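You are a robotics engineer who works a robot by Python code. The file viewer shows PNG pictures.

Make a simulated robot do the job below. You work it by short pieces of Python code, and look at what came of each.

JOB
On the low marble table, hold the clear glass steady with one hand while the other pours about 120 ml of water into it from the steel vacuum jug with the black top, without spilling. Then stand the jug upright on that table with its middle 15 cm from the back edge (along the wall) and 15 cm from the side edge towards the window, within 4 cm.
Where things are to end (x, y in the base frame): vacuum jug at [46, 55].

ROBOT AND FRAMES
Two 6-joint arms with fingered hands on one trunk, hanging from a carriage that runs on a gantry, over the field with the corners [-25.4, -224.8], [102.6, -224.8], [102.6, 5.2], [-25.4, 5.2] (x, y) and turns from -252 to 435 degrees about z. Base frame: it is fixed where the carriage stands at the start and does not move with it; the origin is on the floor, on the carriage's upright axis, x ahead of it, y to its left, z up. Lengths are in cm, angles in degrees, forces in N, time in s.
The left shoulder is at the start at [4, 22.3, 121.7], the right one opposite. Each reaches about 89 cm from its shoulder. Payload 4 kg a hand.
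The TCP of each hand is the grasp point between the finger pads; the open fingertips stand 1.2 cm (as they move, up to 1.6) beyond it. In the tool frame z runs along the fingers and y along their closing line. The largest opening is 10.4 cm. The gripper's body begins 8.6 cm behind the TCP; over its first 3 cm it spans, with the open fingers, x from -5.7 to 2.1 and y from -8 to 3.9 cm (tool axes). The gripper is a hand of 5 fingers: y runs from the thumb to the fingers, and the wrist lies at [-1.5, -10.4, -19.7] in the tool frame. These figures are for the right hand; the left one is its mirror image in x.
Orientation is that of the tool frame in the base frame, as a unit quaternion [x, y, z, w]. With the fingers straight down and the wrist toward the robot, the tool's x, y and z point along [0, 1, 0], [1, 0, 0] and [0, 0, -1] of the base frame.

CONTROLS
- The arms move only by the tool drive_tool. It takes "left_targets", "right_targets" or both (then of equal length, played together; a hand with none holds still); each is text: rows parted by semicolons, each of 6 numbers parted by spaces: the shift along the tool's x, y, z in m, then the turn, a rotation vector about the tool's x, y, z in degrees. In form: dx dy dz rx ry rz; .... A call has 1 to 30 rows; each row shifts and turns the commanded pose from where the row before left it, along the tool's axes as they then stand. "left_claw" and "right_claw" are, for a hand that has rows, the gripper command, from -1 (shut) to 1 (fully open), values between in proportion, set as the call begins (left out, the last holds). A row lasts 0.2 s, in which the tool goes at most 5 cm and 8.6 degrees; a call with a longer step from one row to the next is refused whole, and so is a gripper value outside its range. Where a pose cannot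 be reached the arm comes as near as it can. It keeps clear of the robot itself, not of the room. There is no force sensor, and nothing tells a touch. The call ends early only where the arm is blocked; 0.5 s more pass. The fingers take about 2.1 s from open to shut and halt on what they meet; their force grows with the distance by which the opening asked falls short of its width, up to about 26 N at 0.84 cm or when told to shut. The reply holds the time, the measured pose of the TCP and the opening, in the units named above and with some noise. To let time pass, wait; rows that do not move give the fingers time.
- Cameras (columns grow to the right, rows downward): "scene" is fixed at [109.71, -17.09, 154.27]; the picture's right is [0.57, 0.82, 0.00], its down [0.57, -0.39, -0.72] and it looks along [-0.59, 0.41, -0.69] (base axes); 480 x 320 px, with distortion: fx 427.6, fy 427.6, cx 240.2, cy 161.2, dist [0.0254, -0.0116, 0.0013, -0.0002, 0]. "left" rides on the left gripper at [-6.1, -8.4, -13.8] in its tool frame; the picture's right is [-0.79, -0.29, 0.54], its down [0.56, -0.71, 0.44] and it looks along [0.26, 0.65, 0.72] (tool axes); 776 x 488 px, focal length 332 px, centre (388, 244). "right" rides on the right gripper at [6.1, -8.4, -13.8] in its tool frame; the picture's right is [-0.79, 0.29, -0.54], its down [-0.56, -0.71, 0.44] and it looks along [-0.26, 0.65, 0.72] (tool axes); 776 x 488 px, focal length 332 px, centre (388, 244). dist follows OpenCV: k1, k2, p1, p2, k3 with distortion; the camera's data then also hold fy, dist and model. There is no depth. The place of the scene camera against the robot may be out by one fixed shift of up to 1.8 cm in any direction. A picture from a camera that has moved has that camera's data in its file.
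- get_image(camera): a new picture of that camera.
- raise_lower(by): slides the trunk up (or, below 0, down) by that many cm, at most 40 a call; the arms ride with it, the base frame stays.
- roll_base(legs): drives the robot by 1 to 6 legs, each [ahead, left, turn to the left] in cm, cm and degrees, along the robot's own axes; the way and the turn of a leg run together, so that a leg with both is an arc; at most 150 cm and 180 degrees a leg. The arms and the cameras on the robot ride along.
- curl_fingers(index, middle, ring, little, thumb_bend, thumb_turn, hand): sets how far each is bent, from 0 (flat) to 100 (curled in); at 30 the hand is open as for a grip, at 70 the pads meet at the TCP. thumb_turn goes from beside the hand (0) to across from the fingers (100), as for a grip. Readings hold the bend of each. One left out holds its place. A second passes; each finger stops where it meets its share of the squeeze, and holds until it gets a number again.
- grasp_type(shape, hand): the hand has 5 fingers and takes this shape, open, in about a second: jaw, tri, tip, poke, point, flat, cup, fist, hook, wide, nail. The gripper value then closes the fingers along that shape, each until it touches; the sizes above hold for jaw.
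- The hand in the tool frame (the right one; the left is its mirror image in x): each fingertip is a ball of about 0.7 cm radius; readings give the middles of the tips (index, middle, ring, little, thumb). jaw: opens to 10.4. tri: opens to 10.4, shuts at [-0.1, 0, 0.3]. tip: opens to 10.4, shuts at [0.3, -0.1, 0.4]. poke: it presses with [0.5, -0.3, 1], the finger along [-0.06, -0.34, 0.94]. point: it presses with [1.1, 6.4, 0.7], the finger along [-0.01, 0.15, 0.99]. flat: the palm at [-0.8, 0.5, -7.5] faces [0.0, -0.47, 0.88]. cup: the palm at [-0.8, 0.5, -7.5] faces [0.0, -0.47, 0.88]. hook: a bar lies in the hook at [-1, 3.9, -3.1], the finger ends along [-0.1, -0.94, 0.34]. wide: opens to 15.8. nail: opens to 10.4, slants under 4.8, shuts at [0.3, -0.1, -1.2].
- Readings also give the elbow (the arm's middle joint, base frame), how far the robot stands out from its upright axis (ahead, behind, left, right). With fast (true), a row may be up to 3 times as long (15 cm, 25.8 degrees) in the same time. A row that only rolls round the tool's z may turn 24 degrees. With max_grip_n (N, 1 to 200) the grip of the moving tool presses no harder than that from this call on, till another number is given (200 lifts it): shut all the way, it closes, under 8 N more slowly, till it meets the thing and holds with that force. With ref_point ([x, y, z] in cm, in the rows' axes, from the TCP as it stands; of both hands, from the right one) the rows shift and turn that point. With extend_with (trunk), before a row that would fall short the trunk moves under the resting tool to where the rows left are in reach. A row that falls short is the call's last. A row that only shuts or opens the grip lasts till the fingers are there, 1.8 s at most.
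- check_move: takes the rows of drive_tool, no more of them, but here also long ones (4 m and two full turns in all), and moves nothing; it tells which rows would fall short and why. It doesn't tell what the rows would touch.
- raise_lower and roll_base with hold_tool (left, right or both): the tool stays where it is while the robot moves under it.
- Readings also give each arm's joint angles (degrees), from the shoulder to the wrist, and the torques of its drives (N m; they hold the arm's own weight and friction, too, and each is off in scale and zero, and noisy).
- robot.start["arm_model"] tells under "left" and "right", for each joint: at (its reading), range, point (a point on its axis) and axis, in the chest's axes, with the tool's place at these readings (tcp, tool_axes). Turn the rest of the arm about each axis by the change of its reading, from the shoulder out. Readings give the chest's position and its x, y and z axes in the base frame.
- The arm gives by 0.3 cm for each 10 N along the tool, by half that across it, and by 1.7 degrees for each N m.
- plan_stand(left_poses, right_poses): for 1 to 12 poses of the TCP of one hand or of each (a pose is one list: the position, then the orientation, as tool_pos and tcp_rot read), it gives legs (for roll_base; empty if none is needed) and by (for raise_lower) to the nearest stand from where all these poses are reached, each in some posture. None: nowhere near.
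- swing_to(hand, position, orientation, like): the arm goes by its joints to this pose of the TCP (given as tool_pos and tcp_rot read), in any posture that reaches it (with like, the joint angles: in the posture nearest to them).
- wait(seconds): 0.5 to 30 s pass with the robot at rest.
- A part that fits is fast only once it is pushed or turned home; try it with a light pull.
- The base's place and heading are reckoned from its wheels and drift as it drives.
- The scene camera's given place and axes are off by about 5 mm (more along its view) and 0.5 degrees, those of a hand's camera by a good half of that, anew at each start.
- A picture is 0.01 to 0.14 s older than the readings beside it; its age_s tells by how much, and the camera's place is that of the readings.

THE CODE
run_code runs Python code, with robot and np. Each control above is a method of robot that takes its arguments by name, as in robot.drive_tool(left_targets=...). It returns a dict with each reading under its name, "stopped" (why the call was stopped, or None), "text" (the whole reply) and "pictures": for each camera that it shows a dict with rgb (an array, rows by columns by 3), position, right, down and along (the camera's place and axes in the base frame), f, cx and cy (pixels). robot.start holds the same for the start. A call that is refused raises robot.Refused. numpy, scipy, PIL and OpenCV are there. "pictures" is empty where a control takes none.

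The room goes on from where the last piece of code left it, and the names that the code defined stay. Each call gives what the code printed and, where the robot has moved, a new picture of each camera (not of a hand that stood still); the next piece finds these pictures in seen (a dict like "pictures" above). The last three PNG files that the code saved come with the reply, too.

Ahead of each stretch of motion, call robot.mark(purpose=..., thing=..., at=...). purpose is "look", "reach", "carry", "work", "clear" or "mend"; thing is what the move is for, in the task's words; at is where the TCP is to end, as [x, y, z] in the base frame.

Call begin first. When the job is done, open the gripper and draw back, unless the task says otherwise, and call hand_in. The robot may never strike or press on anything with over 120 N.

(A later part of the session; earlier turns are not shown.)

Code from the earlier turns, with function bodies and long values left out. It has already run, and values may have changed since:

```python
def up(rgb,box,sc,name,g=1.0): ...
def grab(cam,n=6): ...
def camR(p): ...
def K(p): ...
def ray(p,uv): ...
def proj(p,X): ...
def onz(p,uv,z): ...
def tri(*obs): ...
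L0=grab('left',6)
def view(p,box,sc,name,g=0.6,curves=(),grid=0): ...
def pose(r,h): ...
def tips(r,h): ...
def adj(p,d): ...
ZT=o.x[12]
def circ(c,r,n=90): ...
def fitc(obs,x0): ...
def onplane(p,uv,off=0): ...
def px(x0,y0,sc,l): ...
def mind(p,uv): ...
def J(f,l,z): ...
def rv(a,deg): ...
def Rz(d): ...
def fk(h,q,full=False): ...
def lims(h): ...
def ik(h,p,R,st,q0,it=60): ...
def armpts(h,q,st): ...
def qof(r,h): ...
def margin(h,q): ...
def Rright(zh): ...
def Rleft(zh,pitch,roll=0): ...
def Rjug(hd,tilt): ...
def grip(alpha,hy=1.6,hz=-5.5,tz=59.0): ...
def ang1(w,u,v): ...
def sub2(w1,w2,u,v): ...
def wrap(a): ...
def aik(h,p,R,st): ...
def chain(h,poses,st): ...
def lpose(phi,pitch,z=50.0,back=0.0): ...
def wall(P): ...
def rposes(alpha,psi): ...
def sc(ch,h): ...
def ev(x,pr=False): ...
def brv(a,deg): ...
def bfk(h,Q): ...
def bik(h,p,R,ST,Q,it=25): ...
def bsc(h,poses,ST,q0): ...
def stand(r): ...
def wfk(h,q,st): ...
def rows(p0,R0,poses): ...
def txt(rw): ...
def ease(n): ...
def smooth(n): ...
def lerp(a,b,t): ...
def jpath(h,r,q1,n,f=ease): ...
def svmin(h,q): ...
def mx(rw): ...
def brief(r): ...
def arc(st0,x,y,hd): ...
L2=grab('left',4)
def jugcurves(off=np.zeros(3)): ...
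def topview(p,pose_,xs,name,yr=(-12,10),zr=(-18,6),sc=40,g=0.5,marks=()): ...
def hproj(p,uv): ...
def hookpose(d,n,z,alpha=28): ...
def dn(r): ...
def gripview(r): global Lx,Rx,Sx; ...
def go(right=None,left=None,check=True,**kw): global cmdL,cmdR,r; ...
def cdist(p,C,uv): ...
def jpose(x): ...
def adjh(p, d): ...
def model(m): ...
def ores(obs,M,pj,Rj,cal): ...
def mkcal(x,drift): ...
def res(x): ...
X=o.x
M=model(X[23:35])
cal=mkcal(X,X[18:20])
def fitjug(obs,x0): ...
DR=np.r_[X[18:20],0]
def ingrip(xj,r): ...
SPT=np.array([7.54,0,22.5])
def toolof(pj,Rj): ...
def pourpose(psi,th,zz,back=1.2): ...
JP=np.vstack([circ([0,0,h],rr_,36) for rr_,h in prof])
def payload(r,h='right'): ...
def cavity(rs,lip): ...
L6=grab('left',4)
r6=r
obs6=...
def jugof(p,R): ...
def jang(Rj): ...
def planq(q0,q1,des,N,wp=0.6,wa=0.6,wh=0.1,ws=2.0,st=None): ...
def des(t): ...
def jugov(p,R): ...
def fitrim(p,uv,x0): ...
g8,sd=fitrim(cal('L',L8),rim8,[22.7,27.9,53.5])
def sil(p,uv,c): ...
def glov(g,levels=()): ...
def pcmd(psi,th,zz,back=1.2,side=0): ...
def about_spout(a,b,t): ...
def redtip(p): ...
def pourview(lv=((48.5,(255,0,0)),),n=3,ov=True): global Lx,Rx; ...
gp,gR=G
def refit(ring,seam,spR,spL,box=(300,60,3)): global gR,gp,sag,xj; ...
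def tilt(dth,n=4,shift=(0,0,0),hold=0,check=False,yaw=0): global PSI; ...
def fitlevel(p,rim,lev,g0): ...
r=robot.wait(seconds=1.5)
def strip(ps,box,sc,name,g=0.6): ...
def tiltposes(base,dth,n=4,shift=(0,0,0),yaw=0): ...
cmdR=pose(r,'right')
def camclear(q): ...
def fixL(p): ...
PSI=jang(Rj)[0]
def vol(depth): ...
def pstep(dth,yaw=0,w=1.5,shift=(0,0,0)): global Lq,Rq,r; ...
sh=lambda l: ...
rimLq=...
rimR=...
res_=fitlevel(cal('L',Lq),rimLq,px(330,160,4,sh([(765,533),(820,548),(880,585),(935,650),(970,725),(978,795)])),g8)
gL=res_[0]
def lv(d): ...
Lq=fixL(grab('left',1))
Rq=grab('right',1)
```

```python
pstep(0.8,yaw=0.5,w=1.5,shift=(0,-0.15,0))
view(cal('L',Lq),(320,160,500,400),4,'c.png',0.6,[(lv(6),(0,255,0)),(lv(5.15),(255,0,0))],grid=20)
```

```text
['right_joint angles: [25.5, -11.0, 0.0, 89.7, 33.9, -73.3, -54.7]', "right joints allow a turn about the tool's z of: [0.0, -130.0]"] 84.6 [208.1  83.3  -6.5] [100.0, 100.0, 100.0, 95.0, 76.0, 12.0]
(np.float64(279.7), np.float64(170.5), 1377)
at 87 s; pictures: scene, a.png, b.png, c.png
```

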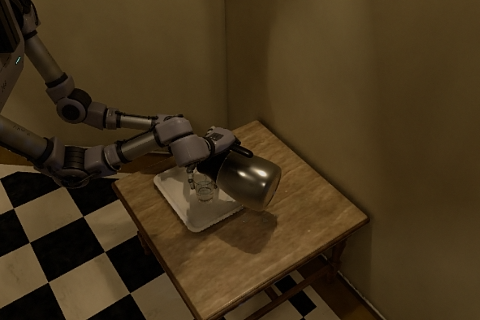

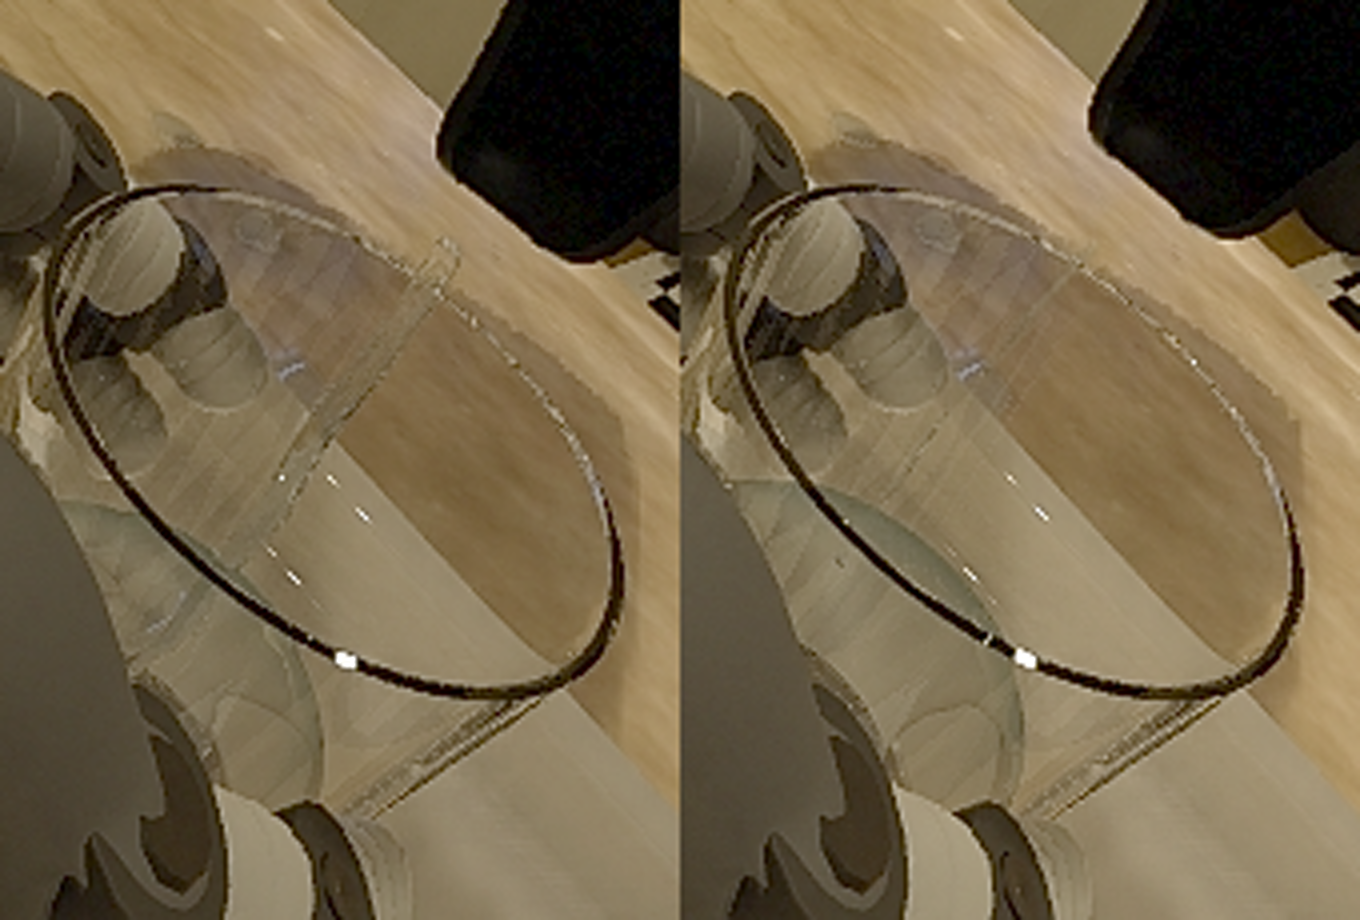

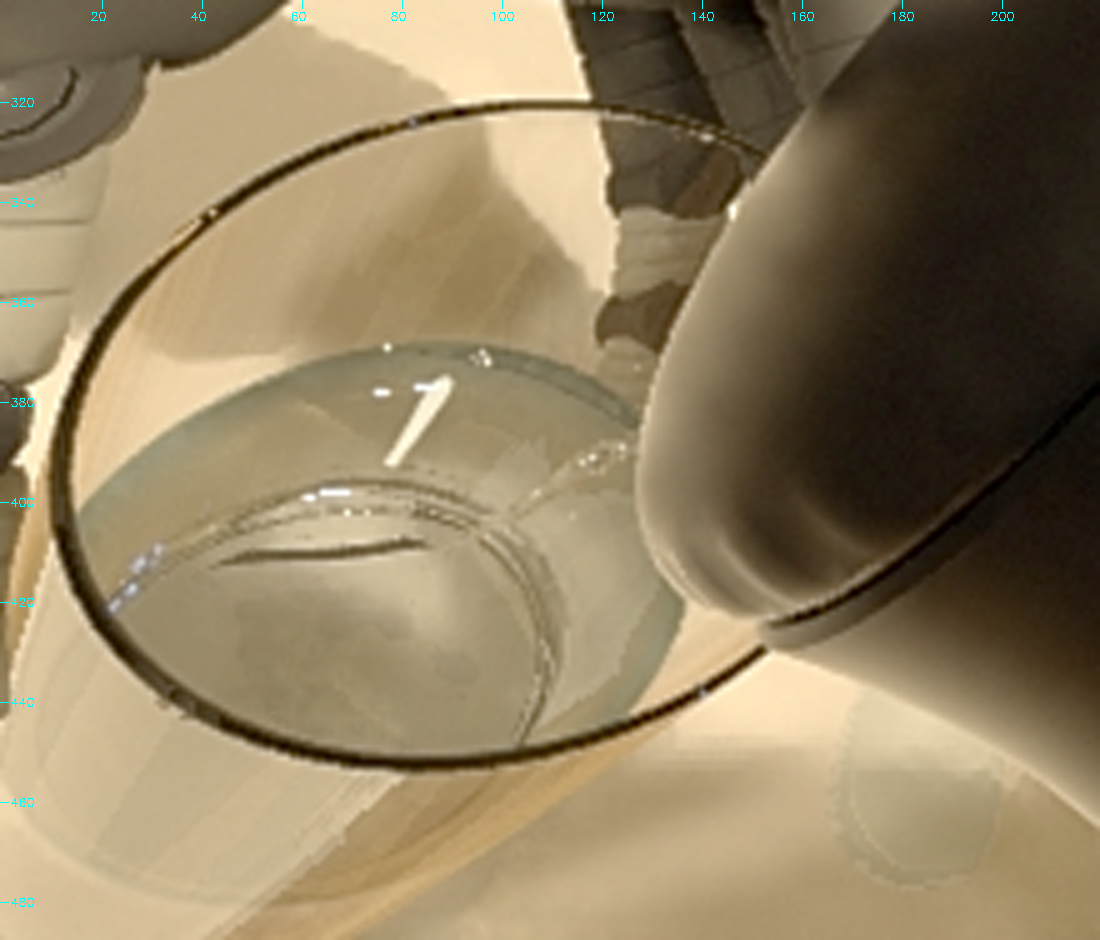

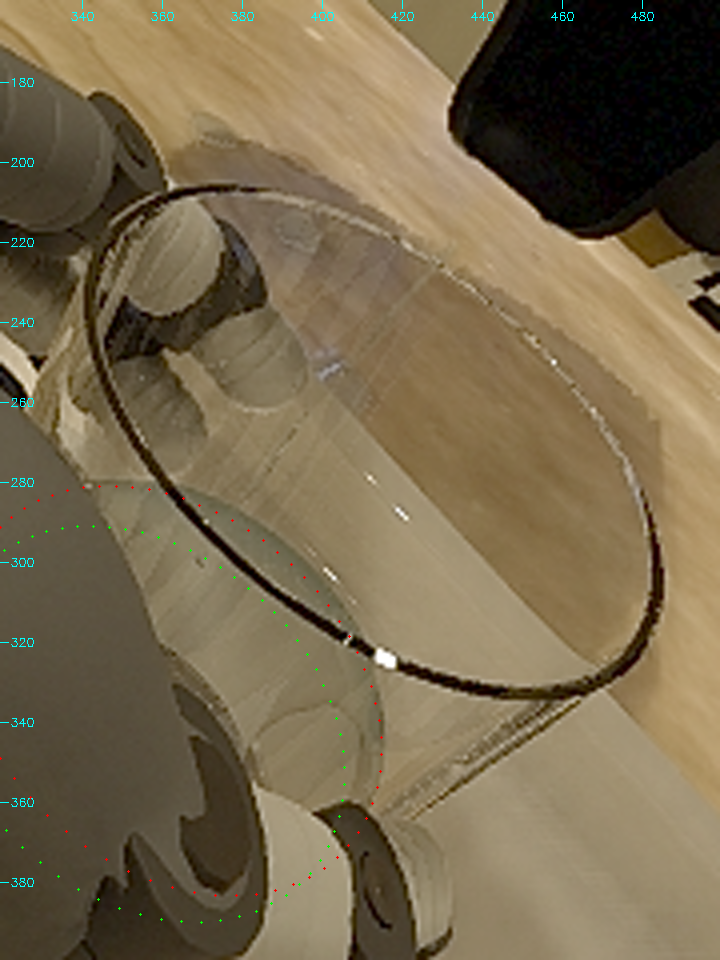

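```python
sp=gR.T@(SPT-gp);s0=cmdR[0]+cmdR[1]@sp;ax=Rz(PSI)@[0,1,0];ps=[]
for k,t in enumerate(ease(12)):
    u=smooth(12)[k]**2;R=Rz(-12*u)@rv(ax,-24*t)@cmdR[1];ps.append((s0+np.array([0,0,1.2])*t-R@sp,R))
PSI-=12
go(right=ps,check=False);brief(r);dn(r);print(np.round(jang(jugof(*pose(r,'right'))[1]),1))
Lx=fixL(grab('left',1));Rq=grab('right',1);print(redtip(Rq))
view(cal('L',Lx),(300,60,640,400),3,'a.png',0.55,[(lv(6),(0,255,0)),(lv(5.15),(255,0,0))],grid=20)
```

```text
t 90.4 stopped None stand [ -6.   -19.04  61.03 103.43]
left [22.95, 27.96, 50.05] [0.198, 0.821, -0.126, 0.52] w 5.89 q [14.2, -10.3, 0.0, 65.0, 61.9, -43.2, -10.0] tq [9.76, -3.25, 2.36, 7.31, 0.45, 0.3, 0.27]
right [33.38, 32.84, 64.16] [-0.085, 0.966, 0.173, -0.169] w 0.03 q [30.1, -1.7, 0.0, 77.8, 46.1, -68.7, -33.9] tq [25.38, -1.88, -0.06, 12.5, 0.97, 1.59, -0.41]
bend [100.0, 100.0, 100.0, 96.0, 76.0, 12.0] w 0.03
[[ 0.65 -0.88 -5.93 -3.56 -4.82]
 [-0.95 -0.31 -6.26 -3.22 -5.38]
 [-2.67 -0.3  -6.36 -3.25 -5.47]
 [-4.35  0.14 -6.3  -2.84 -5.63]
 [ 5.1   4.81 -4.18  2.28 -5.95]]
[193.3  59.5  -6. ]
(np.float64(280.4), np.float64(176.3), 1312)
at 90 s; pictures: scene, right, a.png
```

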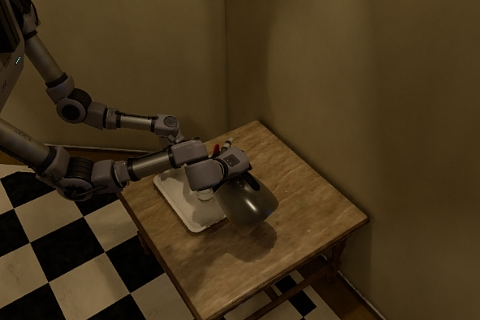

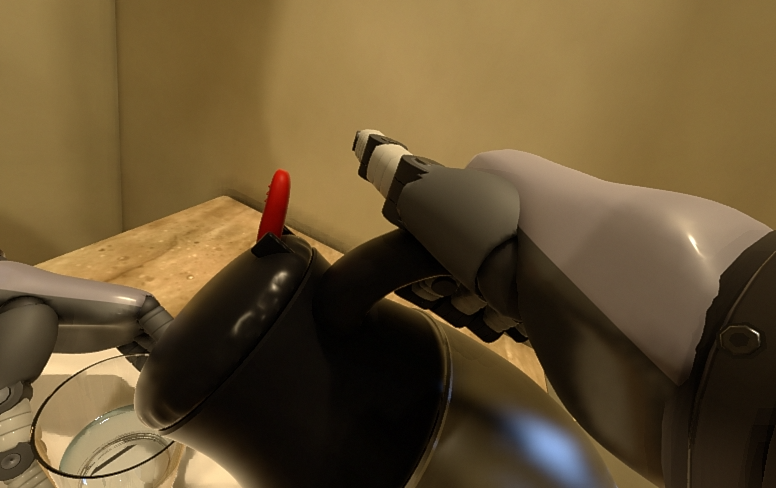

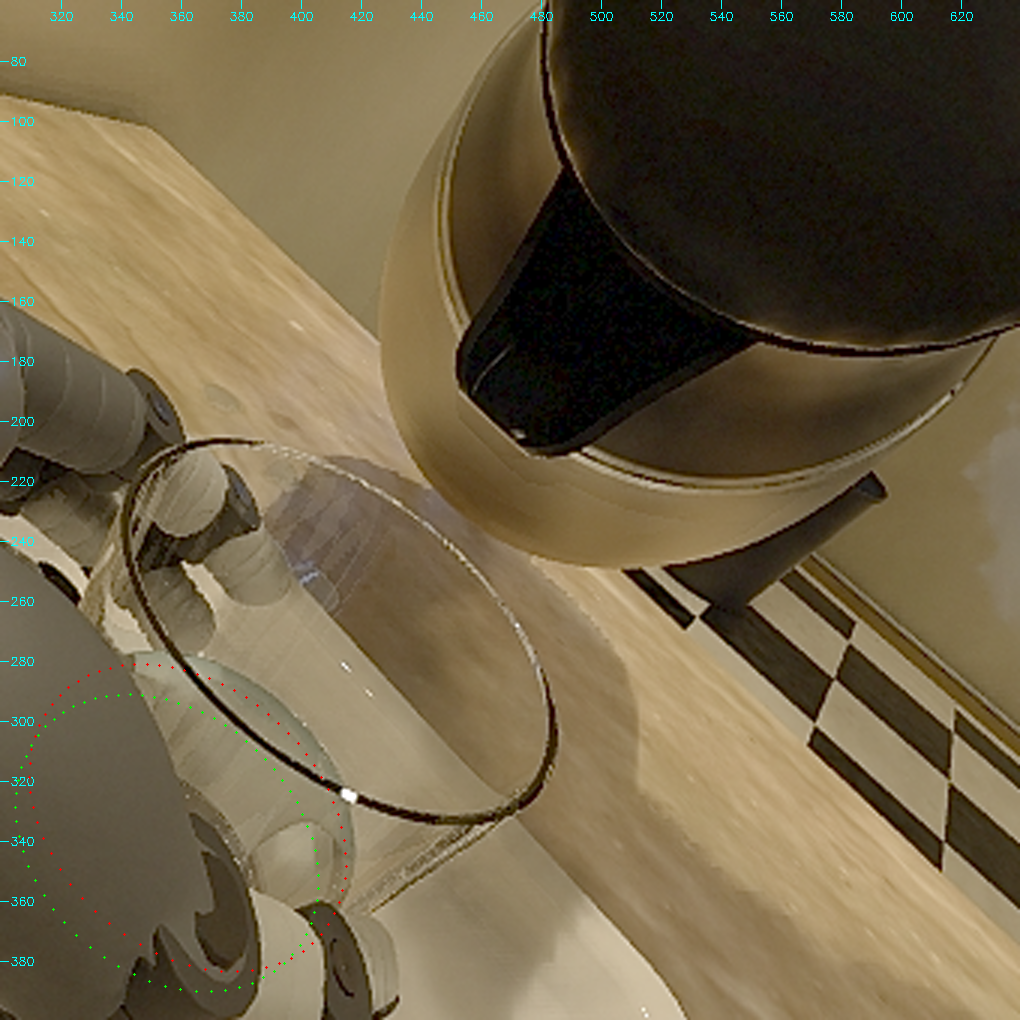

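```python
rimq=px(300,60,3,[(124,530),(140,478),(180,447),(230,440),(350,472),(460,550),(528,645),(553,730),(535,792),(450,821),(348,796),(250,735),(160,630)])
res_=fitlevel(cal('L',Lx),rimq,px(300,60,3,[(140,653),(210,659),(270,692),(320,745),(352,820),(354,870)]),g8);print(res_,vol(res_[2]))
refit([(455,120),(440,200),(448,290),(610,466),(740,490),(850,473),(935,425)],[(545,30),(550,100),(567,168),(770,338),(870,351),(960,343)],(464,385),(530,452))
Gnow=(gp,gR)
pj,Rj=jpose(fitjug(obs6,[47,17.4,47.4,75,3,-2]));p6,R6_=pose(r6,'right');Gup=(Rj.T@(p6+DR-pj),Rj.T@R6_)
def jug_with(Gx,p,R): Rj=R@Gx[1].T;return p-Rj@Gx[0],Rj
def tool_with(Gx,pj,Rj): return pj+Rj@Gx[0],Rj@Gx[1]
st=stand(r)
end=tool_with(Gup,np.array([45.0,27.5,ZT+3.5]),Rjug(166,3))
def cpath(a,b,ts,bump=0):
    c=Gup[1].T@(np.array([0,0,11])-Gup[0]);out=[]
    for t in ts:
        R=lerp(a,b,t)[1];c0=a[0]+a[1]@c;c1=b[0]+b[1]@c;out.append((c0+(c1-c0)*t+[0,0,bump*np.sin(np.pi*t)]-R@c,R))
    return out
ps=cpath(cmdR,end,smooth(24),bump=2.0);q=qof(r,'right')
for p,R in ps[1::2]:
    q,e=ik('right',p,R,st,q);o_=[]
    for Gx in(Gnow,Gup):
        pj,Rj=jug_with(Gx,p,R);P=np.vstack([JP,SPT])@Rj.T+pj;ot=P[P[:,0]<36.5]
        o_+=[np.round(jang(Rj),0),P[:,2].min().round(1),ot[:,2].min().round(1) if len(ot) else None,np.linalg.norm(P[:,None]-circ(g8,3.6,20)[None],axis=2).min().round(1)]
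    print(q.round(0),round(e,1),round(svmin('right',q),1),*o_)
```

```text
(array([22.62, 28.1 , 53.78]), np.float64(0.572737334693246), np.float64(4.7728985052957285), np.float64(0.8308416177053453)) 130.92628741409533
cost 11.6 17
spout-glass [0.93 0.39 3.24] [191.6  61.5  -4.1] fwd in tool [ 0.19 -0.3   0.93] up [ 0.98  0.07 -0.18] lowest 47.1
handle h 14 -4.4 -4.06 -6.48
handle h 19 0.5 -4.19 -7.44
cost 29.9 41
[ 31.  -1.  77.  47. -69. -33.] 0.0 8.6 [191.  60.  -4.] 47.1 51.0 4.4 [198.  74.   7.] 48.3 53.4 2.1
[ 31.   1.  77.  51. -68. -30.] 0.0 8.4 [189.  56.  -5.] 47.3 51.6 5.5 [196.  70.   6.] 48.2 54.1 2.4
[ 32.   3.  76.  56. -67. -25.] 0.0 7.9 [186.  50.  -6.] 47.7 52.7 6.5 [194.  64.   4.] 47.9 55.2 3.7
[ 32.   6.  74.  62. -65. -20.] 0.0 7.4 [182.  43.  -7.] 48.1 54.0 7.4 [191.  57.   2.] 47.6 54.5 5.7
[ 33.   9.  71.  69. -62. -16.] 0.0 6.7 [177.  34.  -8.] 48.7 52.9 8.5 [187.  48.  -0.] 47.4 55.4 8.1
[ 33.  12.  68.  77. -59. -12.] 0.0 6.0 [171.  25.  -7.] 49.2 54.0 9.0 [183.  39.  -2.] 47.1 56.4 10.3
[ 34.  15.  63.  85. -56. -10.] 0.0 5.3 [166.  16.  -6.] 49.6 54.9 9.4 [179.  30.  -2.] 46.9 57.2 10.6
[ 35.  17.  57.  93. -54.  -9.] 0.0 4.5 [162.   7.  -4.] 49.9 52.6 9.5 [175.  22.  -2.] 46.5 60.7 11.0
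[ 36.  18.  51. 100. -53. -10.] 0.0 3.8 [158.   0.  -2.] 50.1 50.6 9.5 [171.  14.  -2.] 46.3 67.7 10.9
[ 37.  19.  44. 106. -53. -11.] 0.0 3.0 [156.  -5.   0.] 49.3 50.9 9.4 [168.   8.  -1.] 46.1 68.2 10.9
[ 39.  19.  38. 110. -53. -13.] 0.0 2.3 [154.  -9.   2.] 48.7 51.0 9.3 [167.   4.  -0.] 46.1 68.4 11.0
[ 40.  19.  35. 112. -54. -14.] 0.0 2.0 [153. -10.   2.] 48.4 50.6 9.3 [166.   3.  -0.] 46.1 None 11.0
at 90 s; pictures: none, as the robot has not moved
```

```python
end=tool_with(Gup,np.array([45.5,25.0,ZT+3.3]),Rjug(166,3))
ps=cpath(cmdR,end,smooth(24),bump=2.0);print(mx(rows(*cmdR,ps)))
robot.mark(purpose='carry',thing='steel vacuum jug',at=end[0].round(1).tolist())
go(right=ps);brief(r);dn(r)
gp,gR=Gup
S12=grab('scene',6);L12=fixL(grab('left',1));R12=grab('right',2);r12=r;print(redtip(R12))
view(cal('L',L12),(300,0,776,420),2,'a.png',0.5,[(lv(6),(0,255,0)),(lv(5.15),(255,0,0))]+jugov(*pose(r,'right')),grid=20)
view(cal('R',R12),(120,170,560,488),3,'b.png',0.4,jugov(*pose(r,'right')),grid=20)
view(cal('S',S12),(170,145,290,275),8,'c.png',0.45,jugov(*pose(r,'right')),grid=10)
```

```text
(np.float64(1.182312782194827), np.float64(4.983881155421925))
t 95.9 stopped None stand [ -6.14 -19.01  61.03 103.9 ]
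left [22.94, 27.96, 50.07] [0.198, 0.821, -0.124, 0.521] w 5.89 q [14.5, -10.1, 0.0, 64.1, 62.7, -43.0, -10.9] tq [10.15, -3.08, 2.52, 7.33, 0.42, 0.3, 0.27]
right [49.99, 27.14, 65.22] [0.28, 0.661, 0.258, -0.647] w 0.0 q [34.3, 21.4, 0.0, 43.1, 112.9, -53.2, -11.3] tq [24.08, 6.38, 0.2, 10.69, 3.57, -0.78, 0.97]
bend [100.0, 100.0, 100.0, 98.0, 76.0, 13.0] w 0.0
[[ 0.6  -0.87 -5.7  -3.45 -4.62]
 [-1.02 -0.28 -6.21 -3.17 -5.35]
 [-2.71 -0.31 -6.5  -3.33 -5.59]
 [-4.44  0.03 -6.65 -3.1  -5.89]
 [ 4.97  4.78 -4.24  2.23 -5.99]]
(np.float64(279.1), np.float64(196.2), 818)
at 96 s; pictures: scene, right, a.png, b.png, c.png
```

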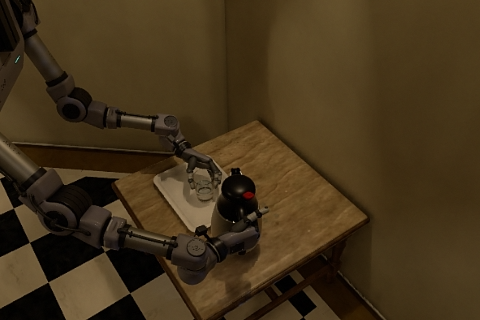

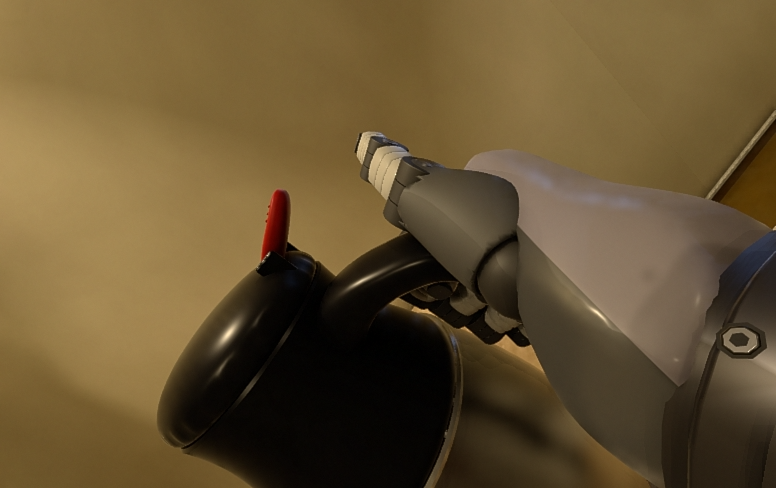

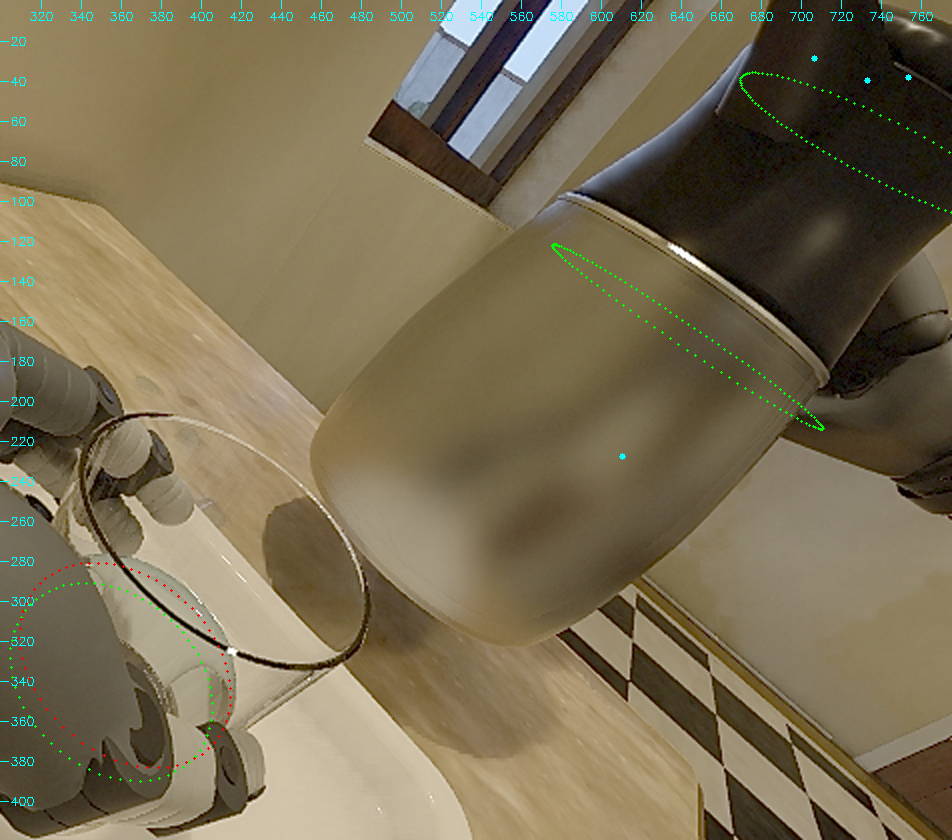

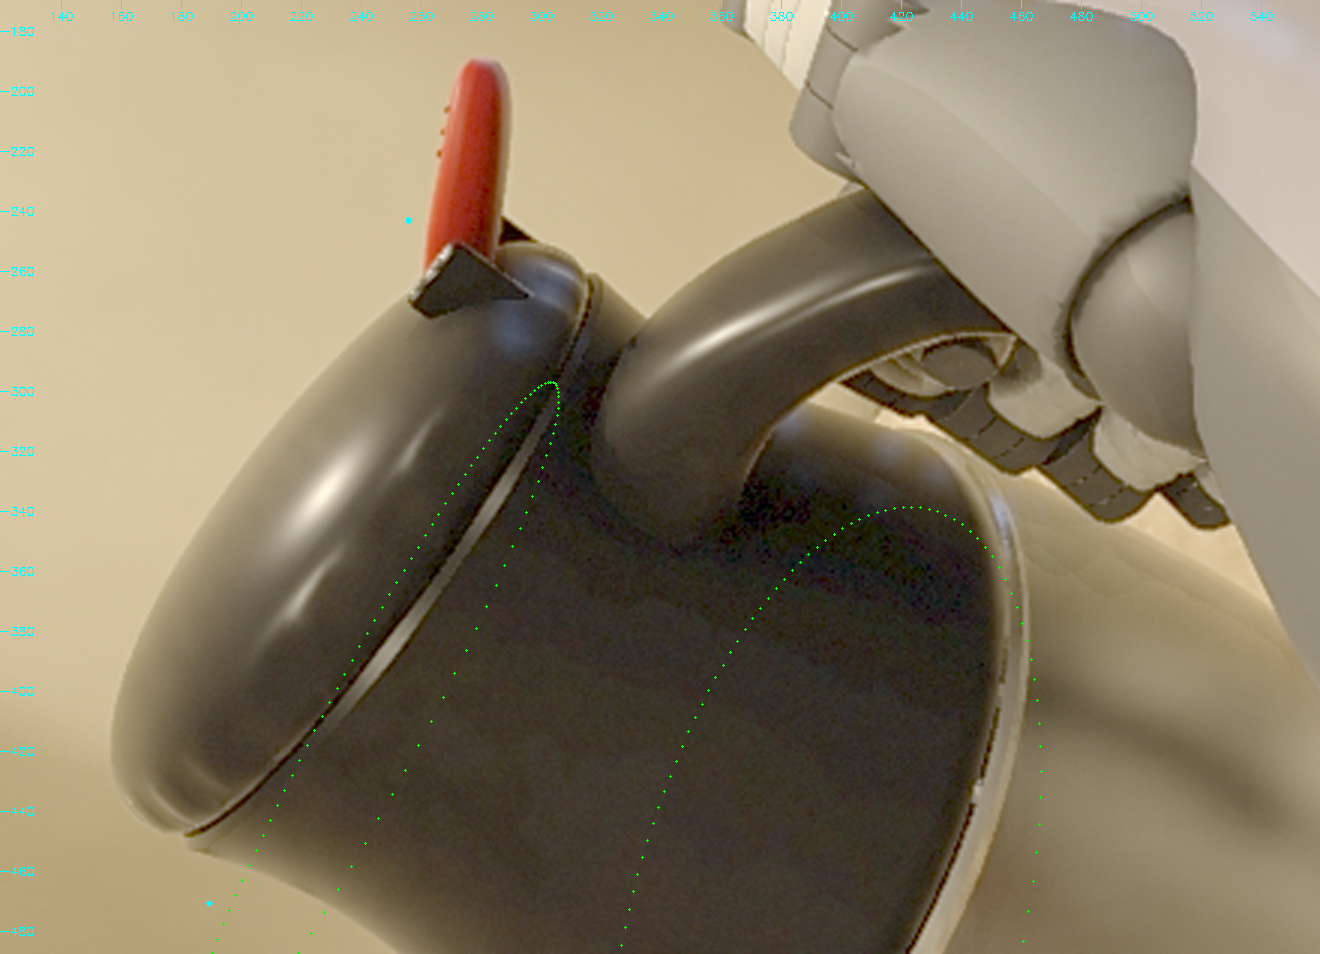

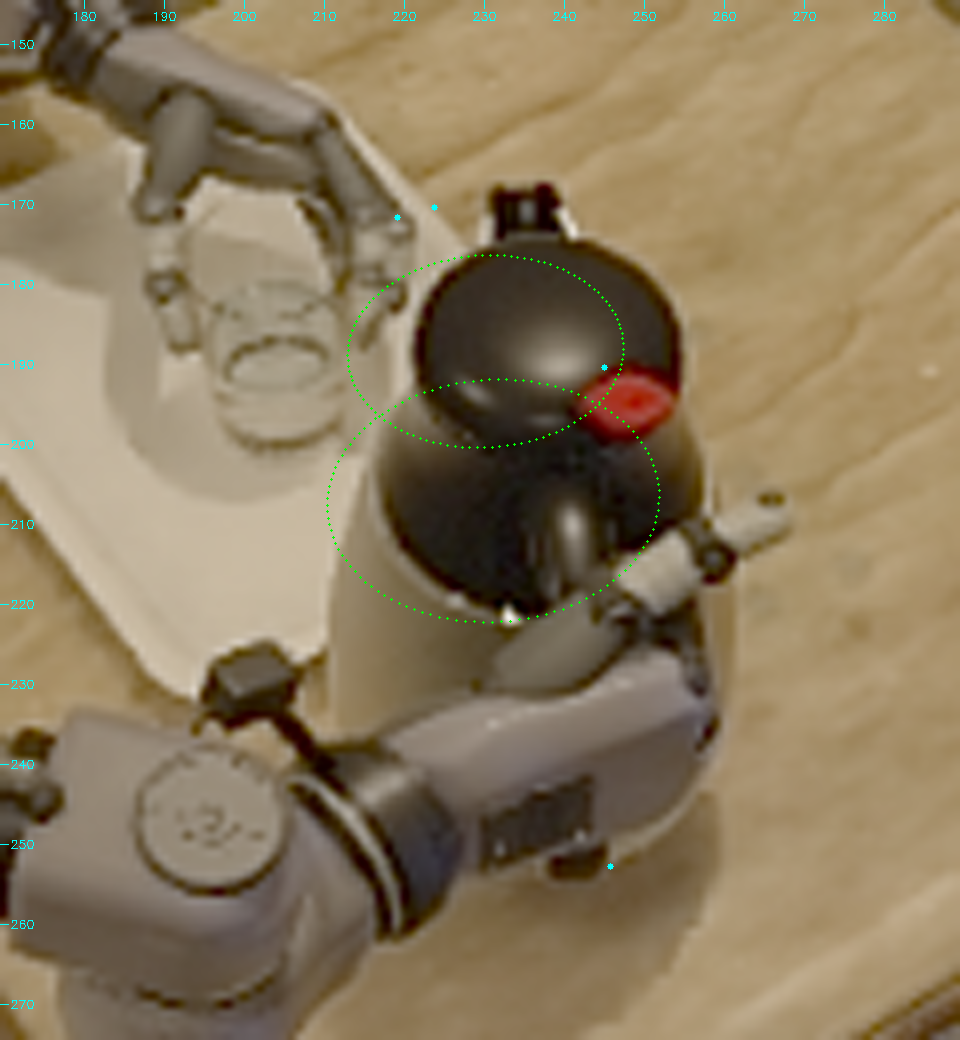

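```python
obs12=[('S',S12,'lev',px(170,145,8,[(640,408)])),('S',S12,'spL',px(170,145,8,[(497,188)])),('S',S12,'spR',px(170,145,8,[(548,186)])),('S',S12,'htip',px(170,145,8,[(578,862)])),('S',S12,'ring',px(170,145,8,[(377,470),(385,530),(420,578),(457,602),(510,618),(706,480)])),
('L',L12,'ring',px(300,0,2,[(565,197),(620,212),(680,250),(750,300),(805,350),(825,382)])),
('R',R12,'ring',px(120,170,3,[(965,465),(1005,550),(1017,660),(998,780),(965,880),(928,950)])),('R',R12,'seam',px(120,170,3,[(592,290),(570,370),(500,492),(400,635),(300,752),(210,827)])),('R',R12,'lev',px(120,170,3,[(481,85)]))]
pj,Rj=jugof(*pose(r,'right'));xj=fitjug(obs12,np.r_[pj,155,-4,0]);print(xj);G=ingrip(xj,r12);gp,gR=G
print(np.round(ores(obs12,M,*jpose(xj),cal),1))
cs=cal('S',S12)
for uv in[(113,182),(367,217),(258.5,121),(206,317)]: print(onz(cs,uv,X[35]))
cl=cal('L',L0)
for uv in [(366,321),(538,212),(356,420),(369,487)]: print('L',onz(cl,uv,X[35]))
print('L2 corner',onz(cal('L',L2),(369,188.5),X[35]),onz(cal('L',L6),(367,130),X[35]))
view(cal('L',L12),(300,0,776,420),2,'a.png',0.5,jugov(*pose(r,'right'))+[(JP@jpose(xj)[1].T+jpose(xj)[0],(255,0,0))],grid=20)
```

```text
cost 30.5 34
[ 43.66  26.66  47.46 152.86  -5.5    1.08]
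jug fwd in tool [ 0.12 -0.3   0.95] up [ 0.99  0.03 -0.12]
handle h 10 x -9.13 d -3.89 n -6.15
handle h 13 x -6.15 d -3.98 n -6.5
handle h 16 x -3.17 d -4.08 n -6.84
handle h 18 x -1.18 d -4.14 n -7.07
lowest 3.8688946210141495
[-1.4  1.2 -1.2 -2.  -3.5 -2.2 -2.4  0.1 -2.4 -1.1  0.1  0.6  1.   1.4  0.4 -0.5 -0.1 -0.8 -0.8 -1.9 -0.7 -1.3 -0.3  0.2  0.6  0.3 -1.6  0.1  0.4
  0.9  0.9  0.3  0.  -2.6]
[-2.51  5.04 42.86]
[60.26 68.21 42.86]
[-1.3  68.81 42.86]
[59.78  6.26 42.86]
L [60.1  61.17 42.86]
L [59.74 23.12 42.86]
L [44.09 68.6  42.86]
L [34.18 68.9  42.86]
L2 corner [59.02 68.47 42.86] [59.88 68.68 42.86]
at 96 s; pictures: a.png
```

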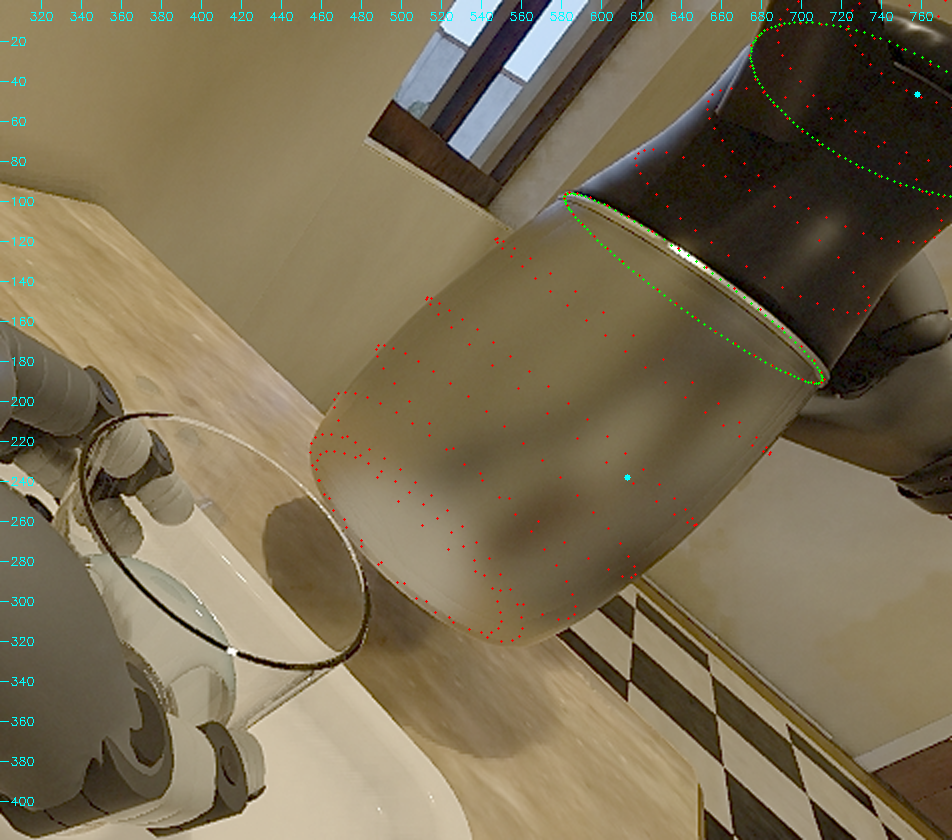

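```python
st=stand(r);cmdR=pose(r,'right');cmdL=pose(r,'left')
pj,Rj=jugof(*cmdR);hd=jang(Rj)[0];endR=toolof(np.array([pj[0]+0.8,pj[1]-0.5,ZT+4.3]),Rjug(hd,-1))
p0=cmdL[0];zL=cmdL[1][:,2];pe=np.array([-1.5,27.5,72.]);ctrl=[p0,p0-zL*13,p0-zL*17+[0,0,3],pe]
def bez(c,t): return (1-t)**3*c[0]+3*(1-t)**2*t*c[1]+3*(1-t)*t*t*c[2]+t**3*c[3]
n=22
pl=[cmdL]*6+[(bez(ctrl,t),cmdL[1]) for t in smooth(n-6)]
pr_=cpath(cmdR,endR,np.r_[smooth(12),np.ones(n-12)])
q=qof(r,'left')
for p,R in pl[6::3]:
    q,e=ik('left',p,R,st,q);print(p.round(1),q.round(0),round(e,1),wall(armpts('left',q,st)).min().round(0))
print(ik('right',*endR,st,qof(r,'right')),mx(rows(*cmdL,pl)))
robot.mark(purpose='clear',thing='clear glass',at=pe.tolist())
go(right=pr_,left=pl,left_claw=1.0);brief(r);dn(r)
S13=grab('scene',8);L13=grab('left',3);R13=grab('right',2);r13=r;print(redtip(R13))
view(cal('S',S13),(140,140,290,275),7,'a.png',0.55,jugov(*pose(r,'right'))+glov(g8),grid=10)
```

```text
[22.6 28.1 50.3] [ 14. -10.  65.  63. -43. -10.] 0.0 35.0
[18.5 30.2 52.6] [ 11.  -5.  74.  62. -48.  -4.] 0.0 30.0
[12.8 32.3 56.9] [  8.   2.  87.  63. -53.   6.] 0.0 24.0
[ 6.9 32.  62.8] [  1.  10. 103.  65. -56.  17.] 0.0 20.0
[ 1.3 29.3 68.9] [ -8.  23. 120.  69. -53.  30.] 0.0 18.0
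[-1.5 27.5 72. ] [-14.  34. 128.  71. -46.  37.] 0.0 17.0
(array([ 30.48,  21.28,  51.73, 108.1 , -49.98,  -8.59]), np.float64(0.0025789740228401286)) (np.float64(2.9919885753234903), np.float64(0.0))
t 101.3 stopped None stand [ -6.15 -19.    61.03 103.89]
left [-1.58, 27.52, 71.85] [0.197, 0.819, -0.125, 0.524] w 10.31 q [-13.8, 34.1, 0.0, 127.7, 71.7, -45.9, 37.0] tq [3.96, 5.26, 2.45, 6.03, -0.19, 1.28, 0.27]
right [49.46, 27.03, 65.37] [0.276, 0.685, 0.261, -0.622] w 0.0 q [30.6, 21.4, 0.0, 51.4, 108.7, -50.3, -8.6] tq [25.49, 7.75, 0.66, 11.67, 3.59, -0.51, 0.95]
bend [100.0, 100.0, 100.0, 98.0, 76.0, 13.0] w 0.0
[[ 0.63 -0.89 -5.68 -3.46 -4.6 ]
 [-1.02 -0.28 -6.21 -3.17 -5.35]
 [-2.71 -0.31 -6.5  -3.33 -5.59]
 [-4.44  0.03 -6.65 -3.1  -5.89]
 [ 4.97  4.78 -4.24  2.23 -5.99]]
(np.float64(278.3), np.float64(198.0), 782)
at 101 s; pictures: scene, right, left, a.png
```

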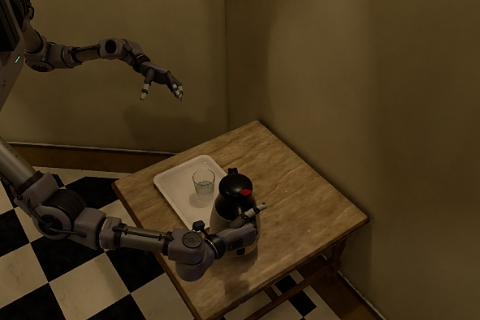

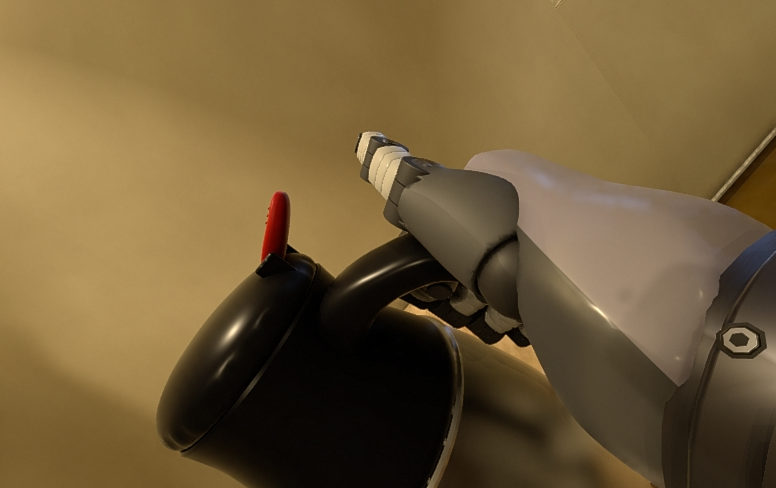

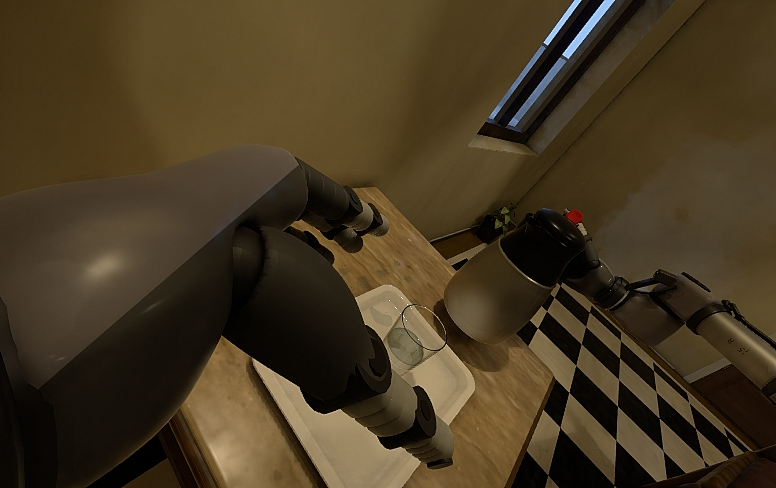

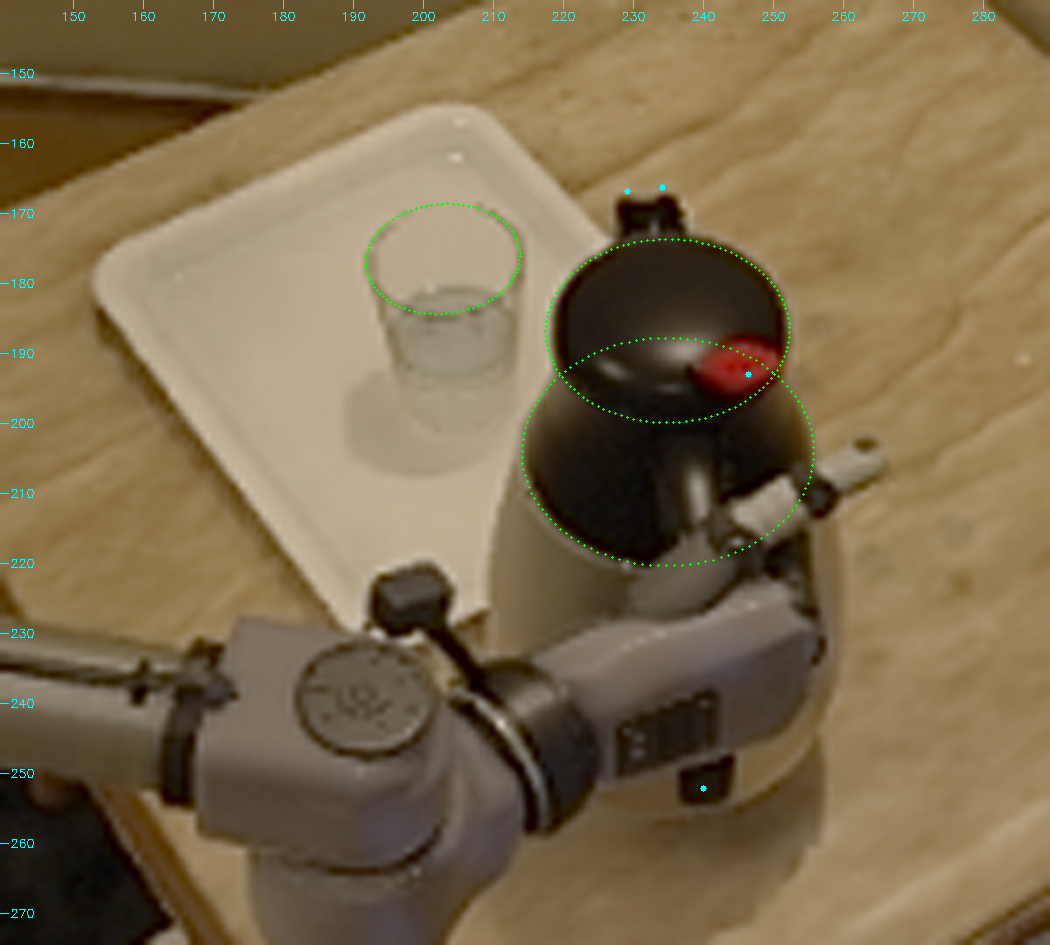

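```python
st=stand(r);TG=np.array([45.8,54.7,0])-DR
pj,Rj=jugof(*pose(r,'right'));jb=Rz(-st[2])@(pj-[st[0],st[1],0]);print(pj,jb)
HD=76.0;b=TG-Rz(HD)@jb;leg=arc(st,b[0],b[1],HD);print(b,leg)
for t in np.linspace(0,1,6):
    th=leg[2]*t;d=Rz(st[2]+th/2)@[leg[0]*t,leg[1]*t,0]*np.sinc(np.radians(th)/2/np.pi);s_=(st[0]+d[0],st[1]+d[1],st[2]+th,st[3])
    AL=np.vstack([armpts('left',qof(r,'left'),s_),wfk('left',qof(r,'left'),s_)[0]]);AR=armpts('right',qof(r,'right'),s_)
    print(np.round(s_,1),'jug',(Rz(s_[2])@jb+[s_[0],s_[1],0]).round(1),'leftwall',wall(AL).round(0),AL[-1].round(0),'R wrist',AR[4].round(0),'elbow',AR[2].round(0))
robot.mark(purpose='carry',thing='steel vacuum jug',at=[float(v) for v in (Rz(HD-st[2])@(pose(r,'right')[0]-[st[0],st[1],0])+[b[0],b[1],-4.3]).round(1)])
```

```text
[44.56 26.29 47.25] [ 64.19 -22.43  47.25]
[  8.73  -2.1  -47.25] [21.23763553949577, -7.676094671657335, 14.974463967079402]
[ -6.2 -19.   61.  103.9] jug [44.6 26.3 47.2] leftwall [43. 36. 18. 18. 17. 20. 32.] [-2. 27. 72.] R wrist [56.  6. 66.] elbow [ 35. -16.  78.]
[ -2.8 -15.9  64.  103.9] jug [45.5 31.9 47.2] leftwall [43. 36. 19. 18. 16. 19. 31.] [-1. 31. 72.] R wrist [58. 12. 66.] elbow [ 39. -11.  78.]
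[  0.3 -12.7  67.  103.9] jug [46.  37.6 47.2] leftwall [44. 37. 20. 19. 15. 18. 29.] [ 0. 34. 72.] R wrist [60. 18. 66.] elbow [41. -5. 78.]
[  3.3  -9.3  70.  103.9] jug [46.3 43.3 47.2] leftwall [44. 37. 20. 19. 14. 17. 28.] [ 1. 37. 72.] R wrist [61. 25. 66.] elbow [44.  0. 78.]
[  6.1  -5.8  73.  103.9] jug [46.3 49.1 47.2] leftwall [44. 37. 21. 19. 13. 16. 26.] [ 1. 41. 72.] R wrist [62. 31. 66.] elbow [46.  6. 78.]
[  8.7  -2.1  76.  103.9] jug [46.  54.8 47.2] leftwall [44. 37. 22. 19. 12. 14. 24.] [ 1. 44. 72.] R wrist [63. 38. 66.] elbow [48. 12. 78.]
at 101 s; pictures: none, as the robot has not moved
```

```python
r=robot.roll_base(legs=[leg]);brief(r);dn(r)
S14=grab('scene',8);L14=grab('left',3);R14=grab('right',2);r14=r;print(redtip(R14));pj,Rj=jugof(*pose(r,'right'));print(pj+DR,np.round(jang(Rj),1))
view(cal('S',S14),(240,110,370,240),8,'a.png',0.45,jugov(*pose(r,'right')),grid=10)
view(cal('L',L14),(380,130,640,340),4,'b.png',0.45,jugov(*pose(r,'right')),grid=20)
view(cal('R',R14),(120,170,560,488),3,'c.png',0.4,jugov(*pose(r,'right')),grid=20)
```

```text
t 103.6 stopped None stand [  8.98  -1.76  76.11 103.74]
left [1.28, 44.31, 71.89] [0.087, 0.838, -0.056, 0.535] w 10.31 q [-13.9, 34.3, 0.0, 127.8, 71.8, -45.7, 37.0] tq [3.95, 5.51, 2.55, 6.4, -0.13, 1.33, 0.16]
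right [50.66, 57.15, 65.34] [0.183, 0.714, 0.178, -0.652] w 0.0 q [30.8, 21.4, 0.0, 51.0, 109.0, -50.4, -8.9] tq [24.62, 6.92, -0.29, 11.58, 3.47, -0.51, 0.95]
bend [100.0, 100.0, 100.0, 99.0, 76.0, 14.0] w 0.0
[[ 0.63 -0.89 -5.68 -3.46 -4.6 ]
 [-1.02 -0.28 -6.21 -3.17 -5.35]
 [-2.71 -0.31 -6.5  -3.33 -5.59]
 [-4.44  0.03 -6.65 -3.1  -5.89]
 [ 4.86  4.81 -4.23  2.26 -6.  ]]
(np.float64(279.5), np.float64(197.2), 828)
[45.86 55.16 47.22] [168.1  -1.8   0.1]
at 104 s; pictures: scene, right, left, a.png, b.png, c.png
```

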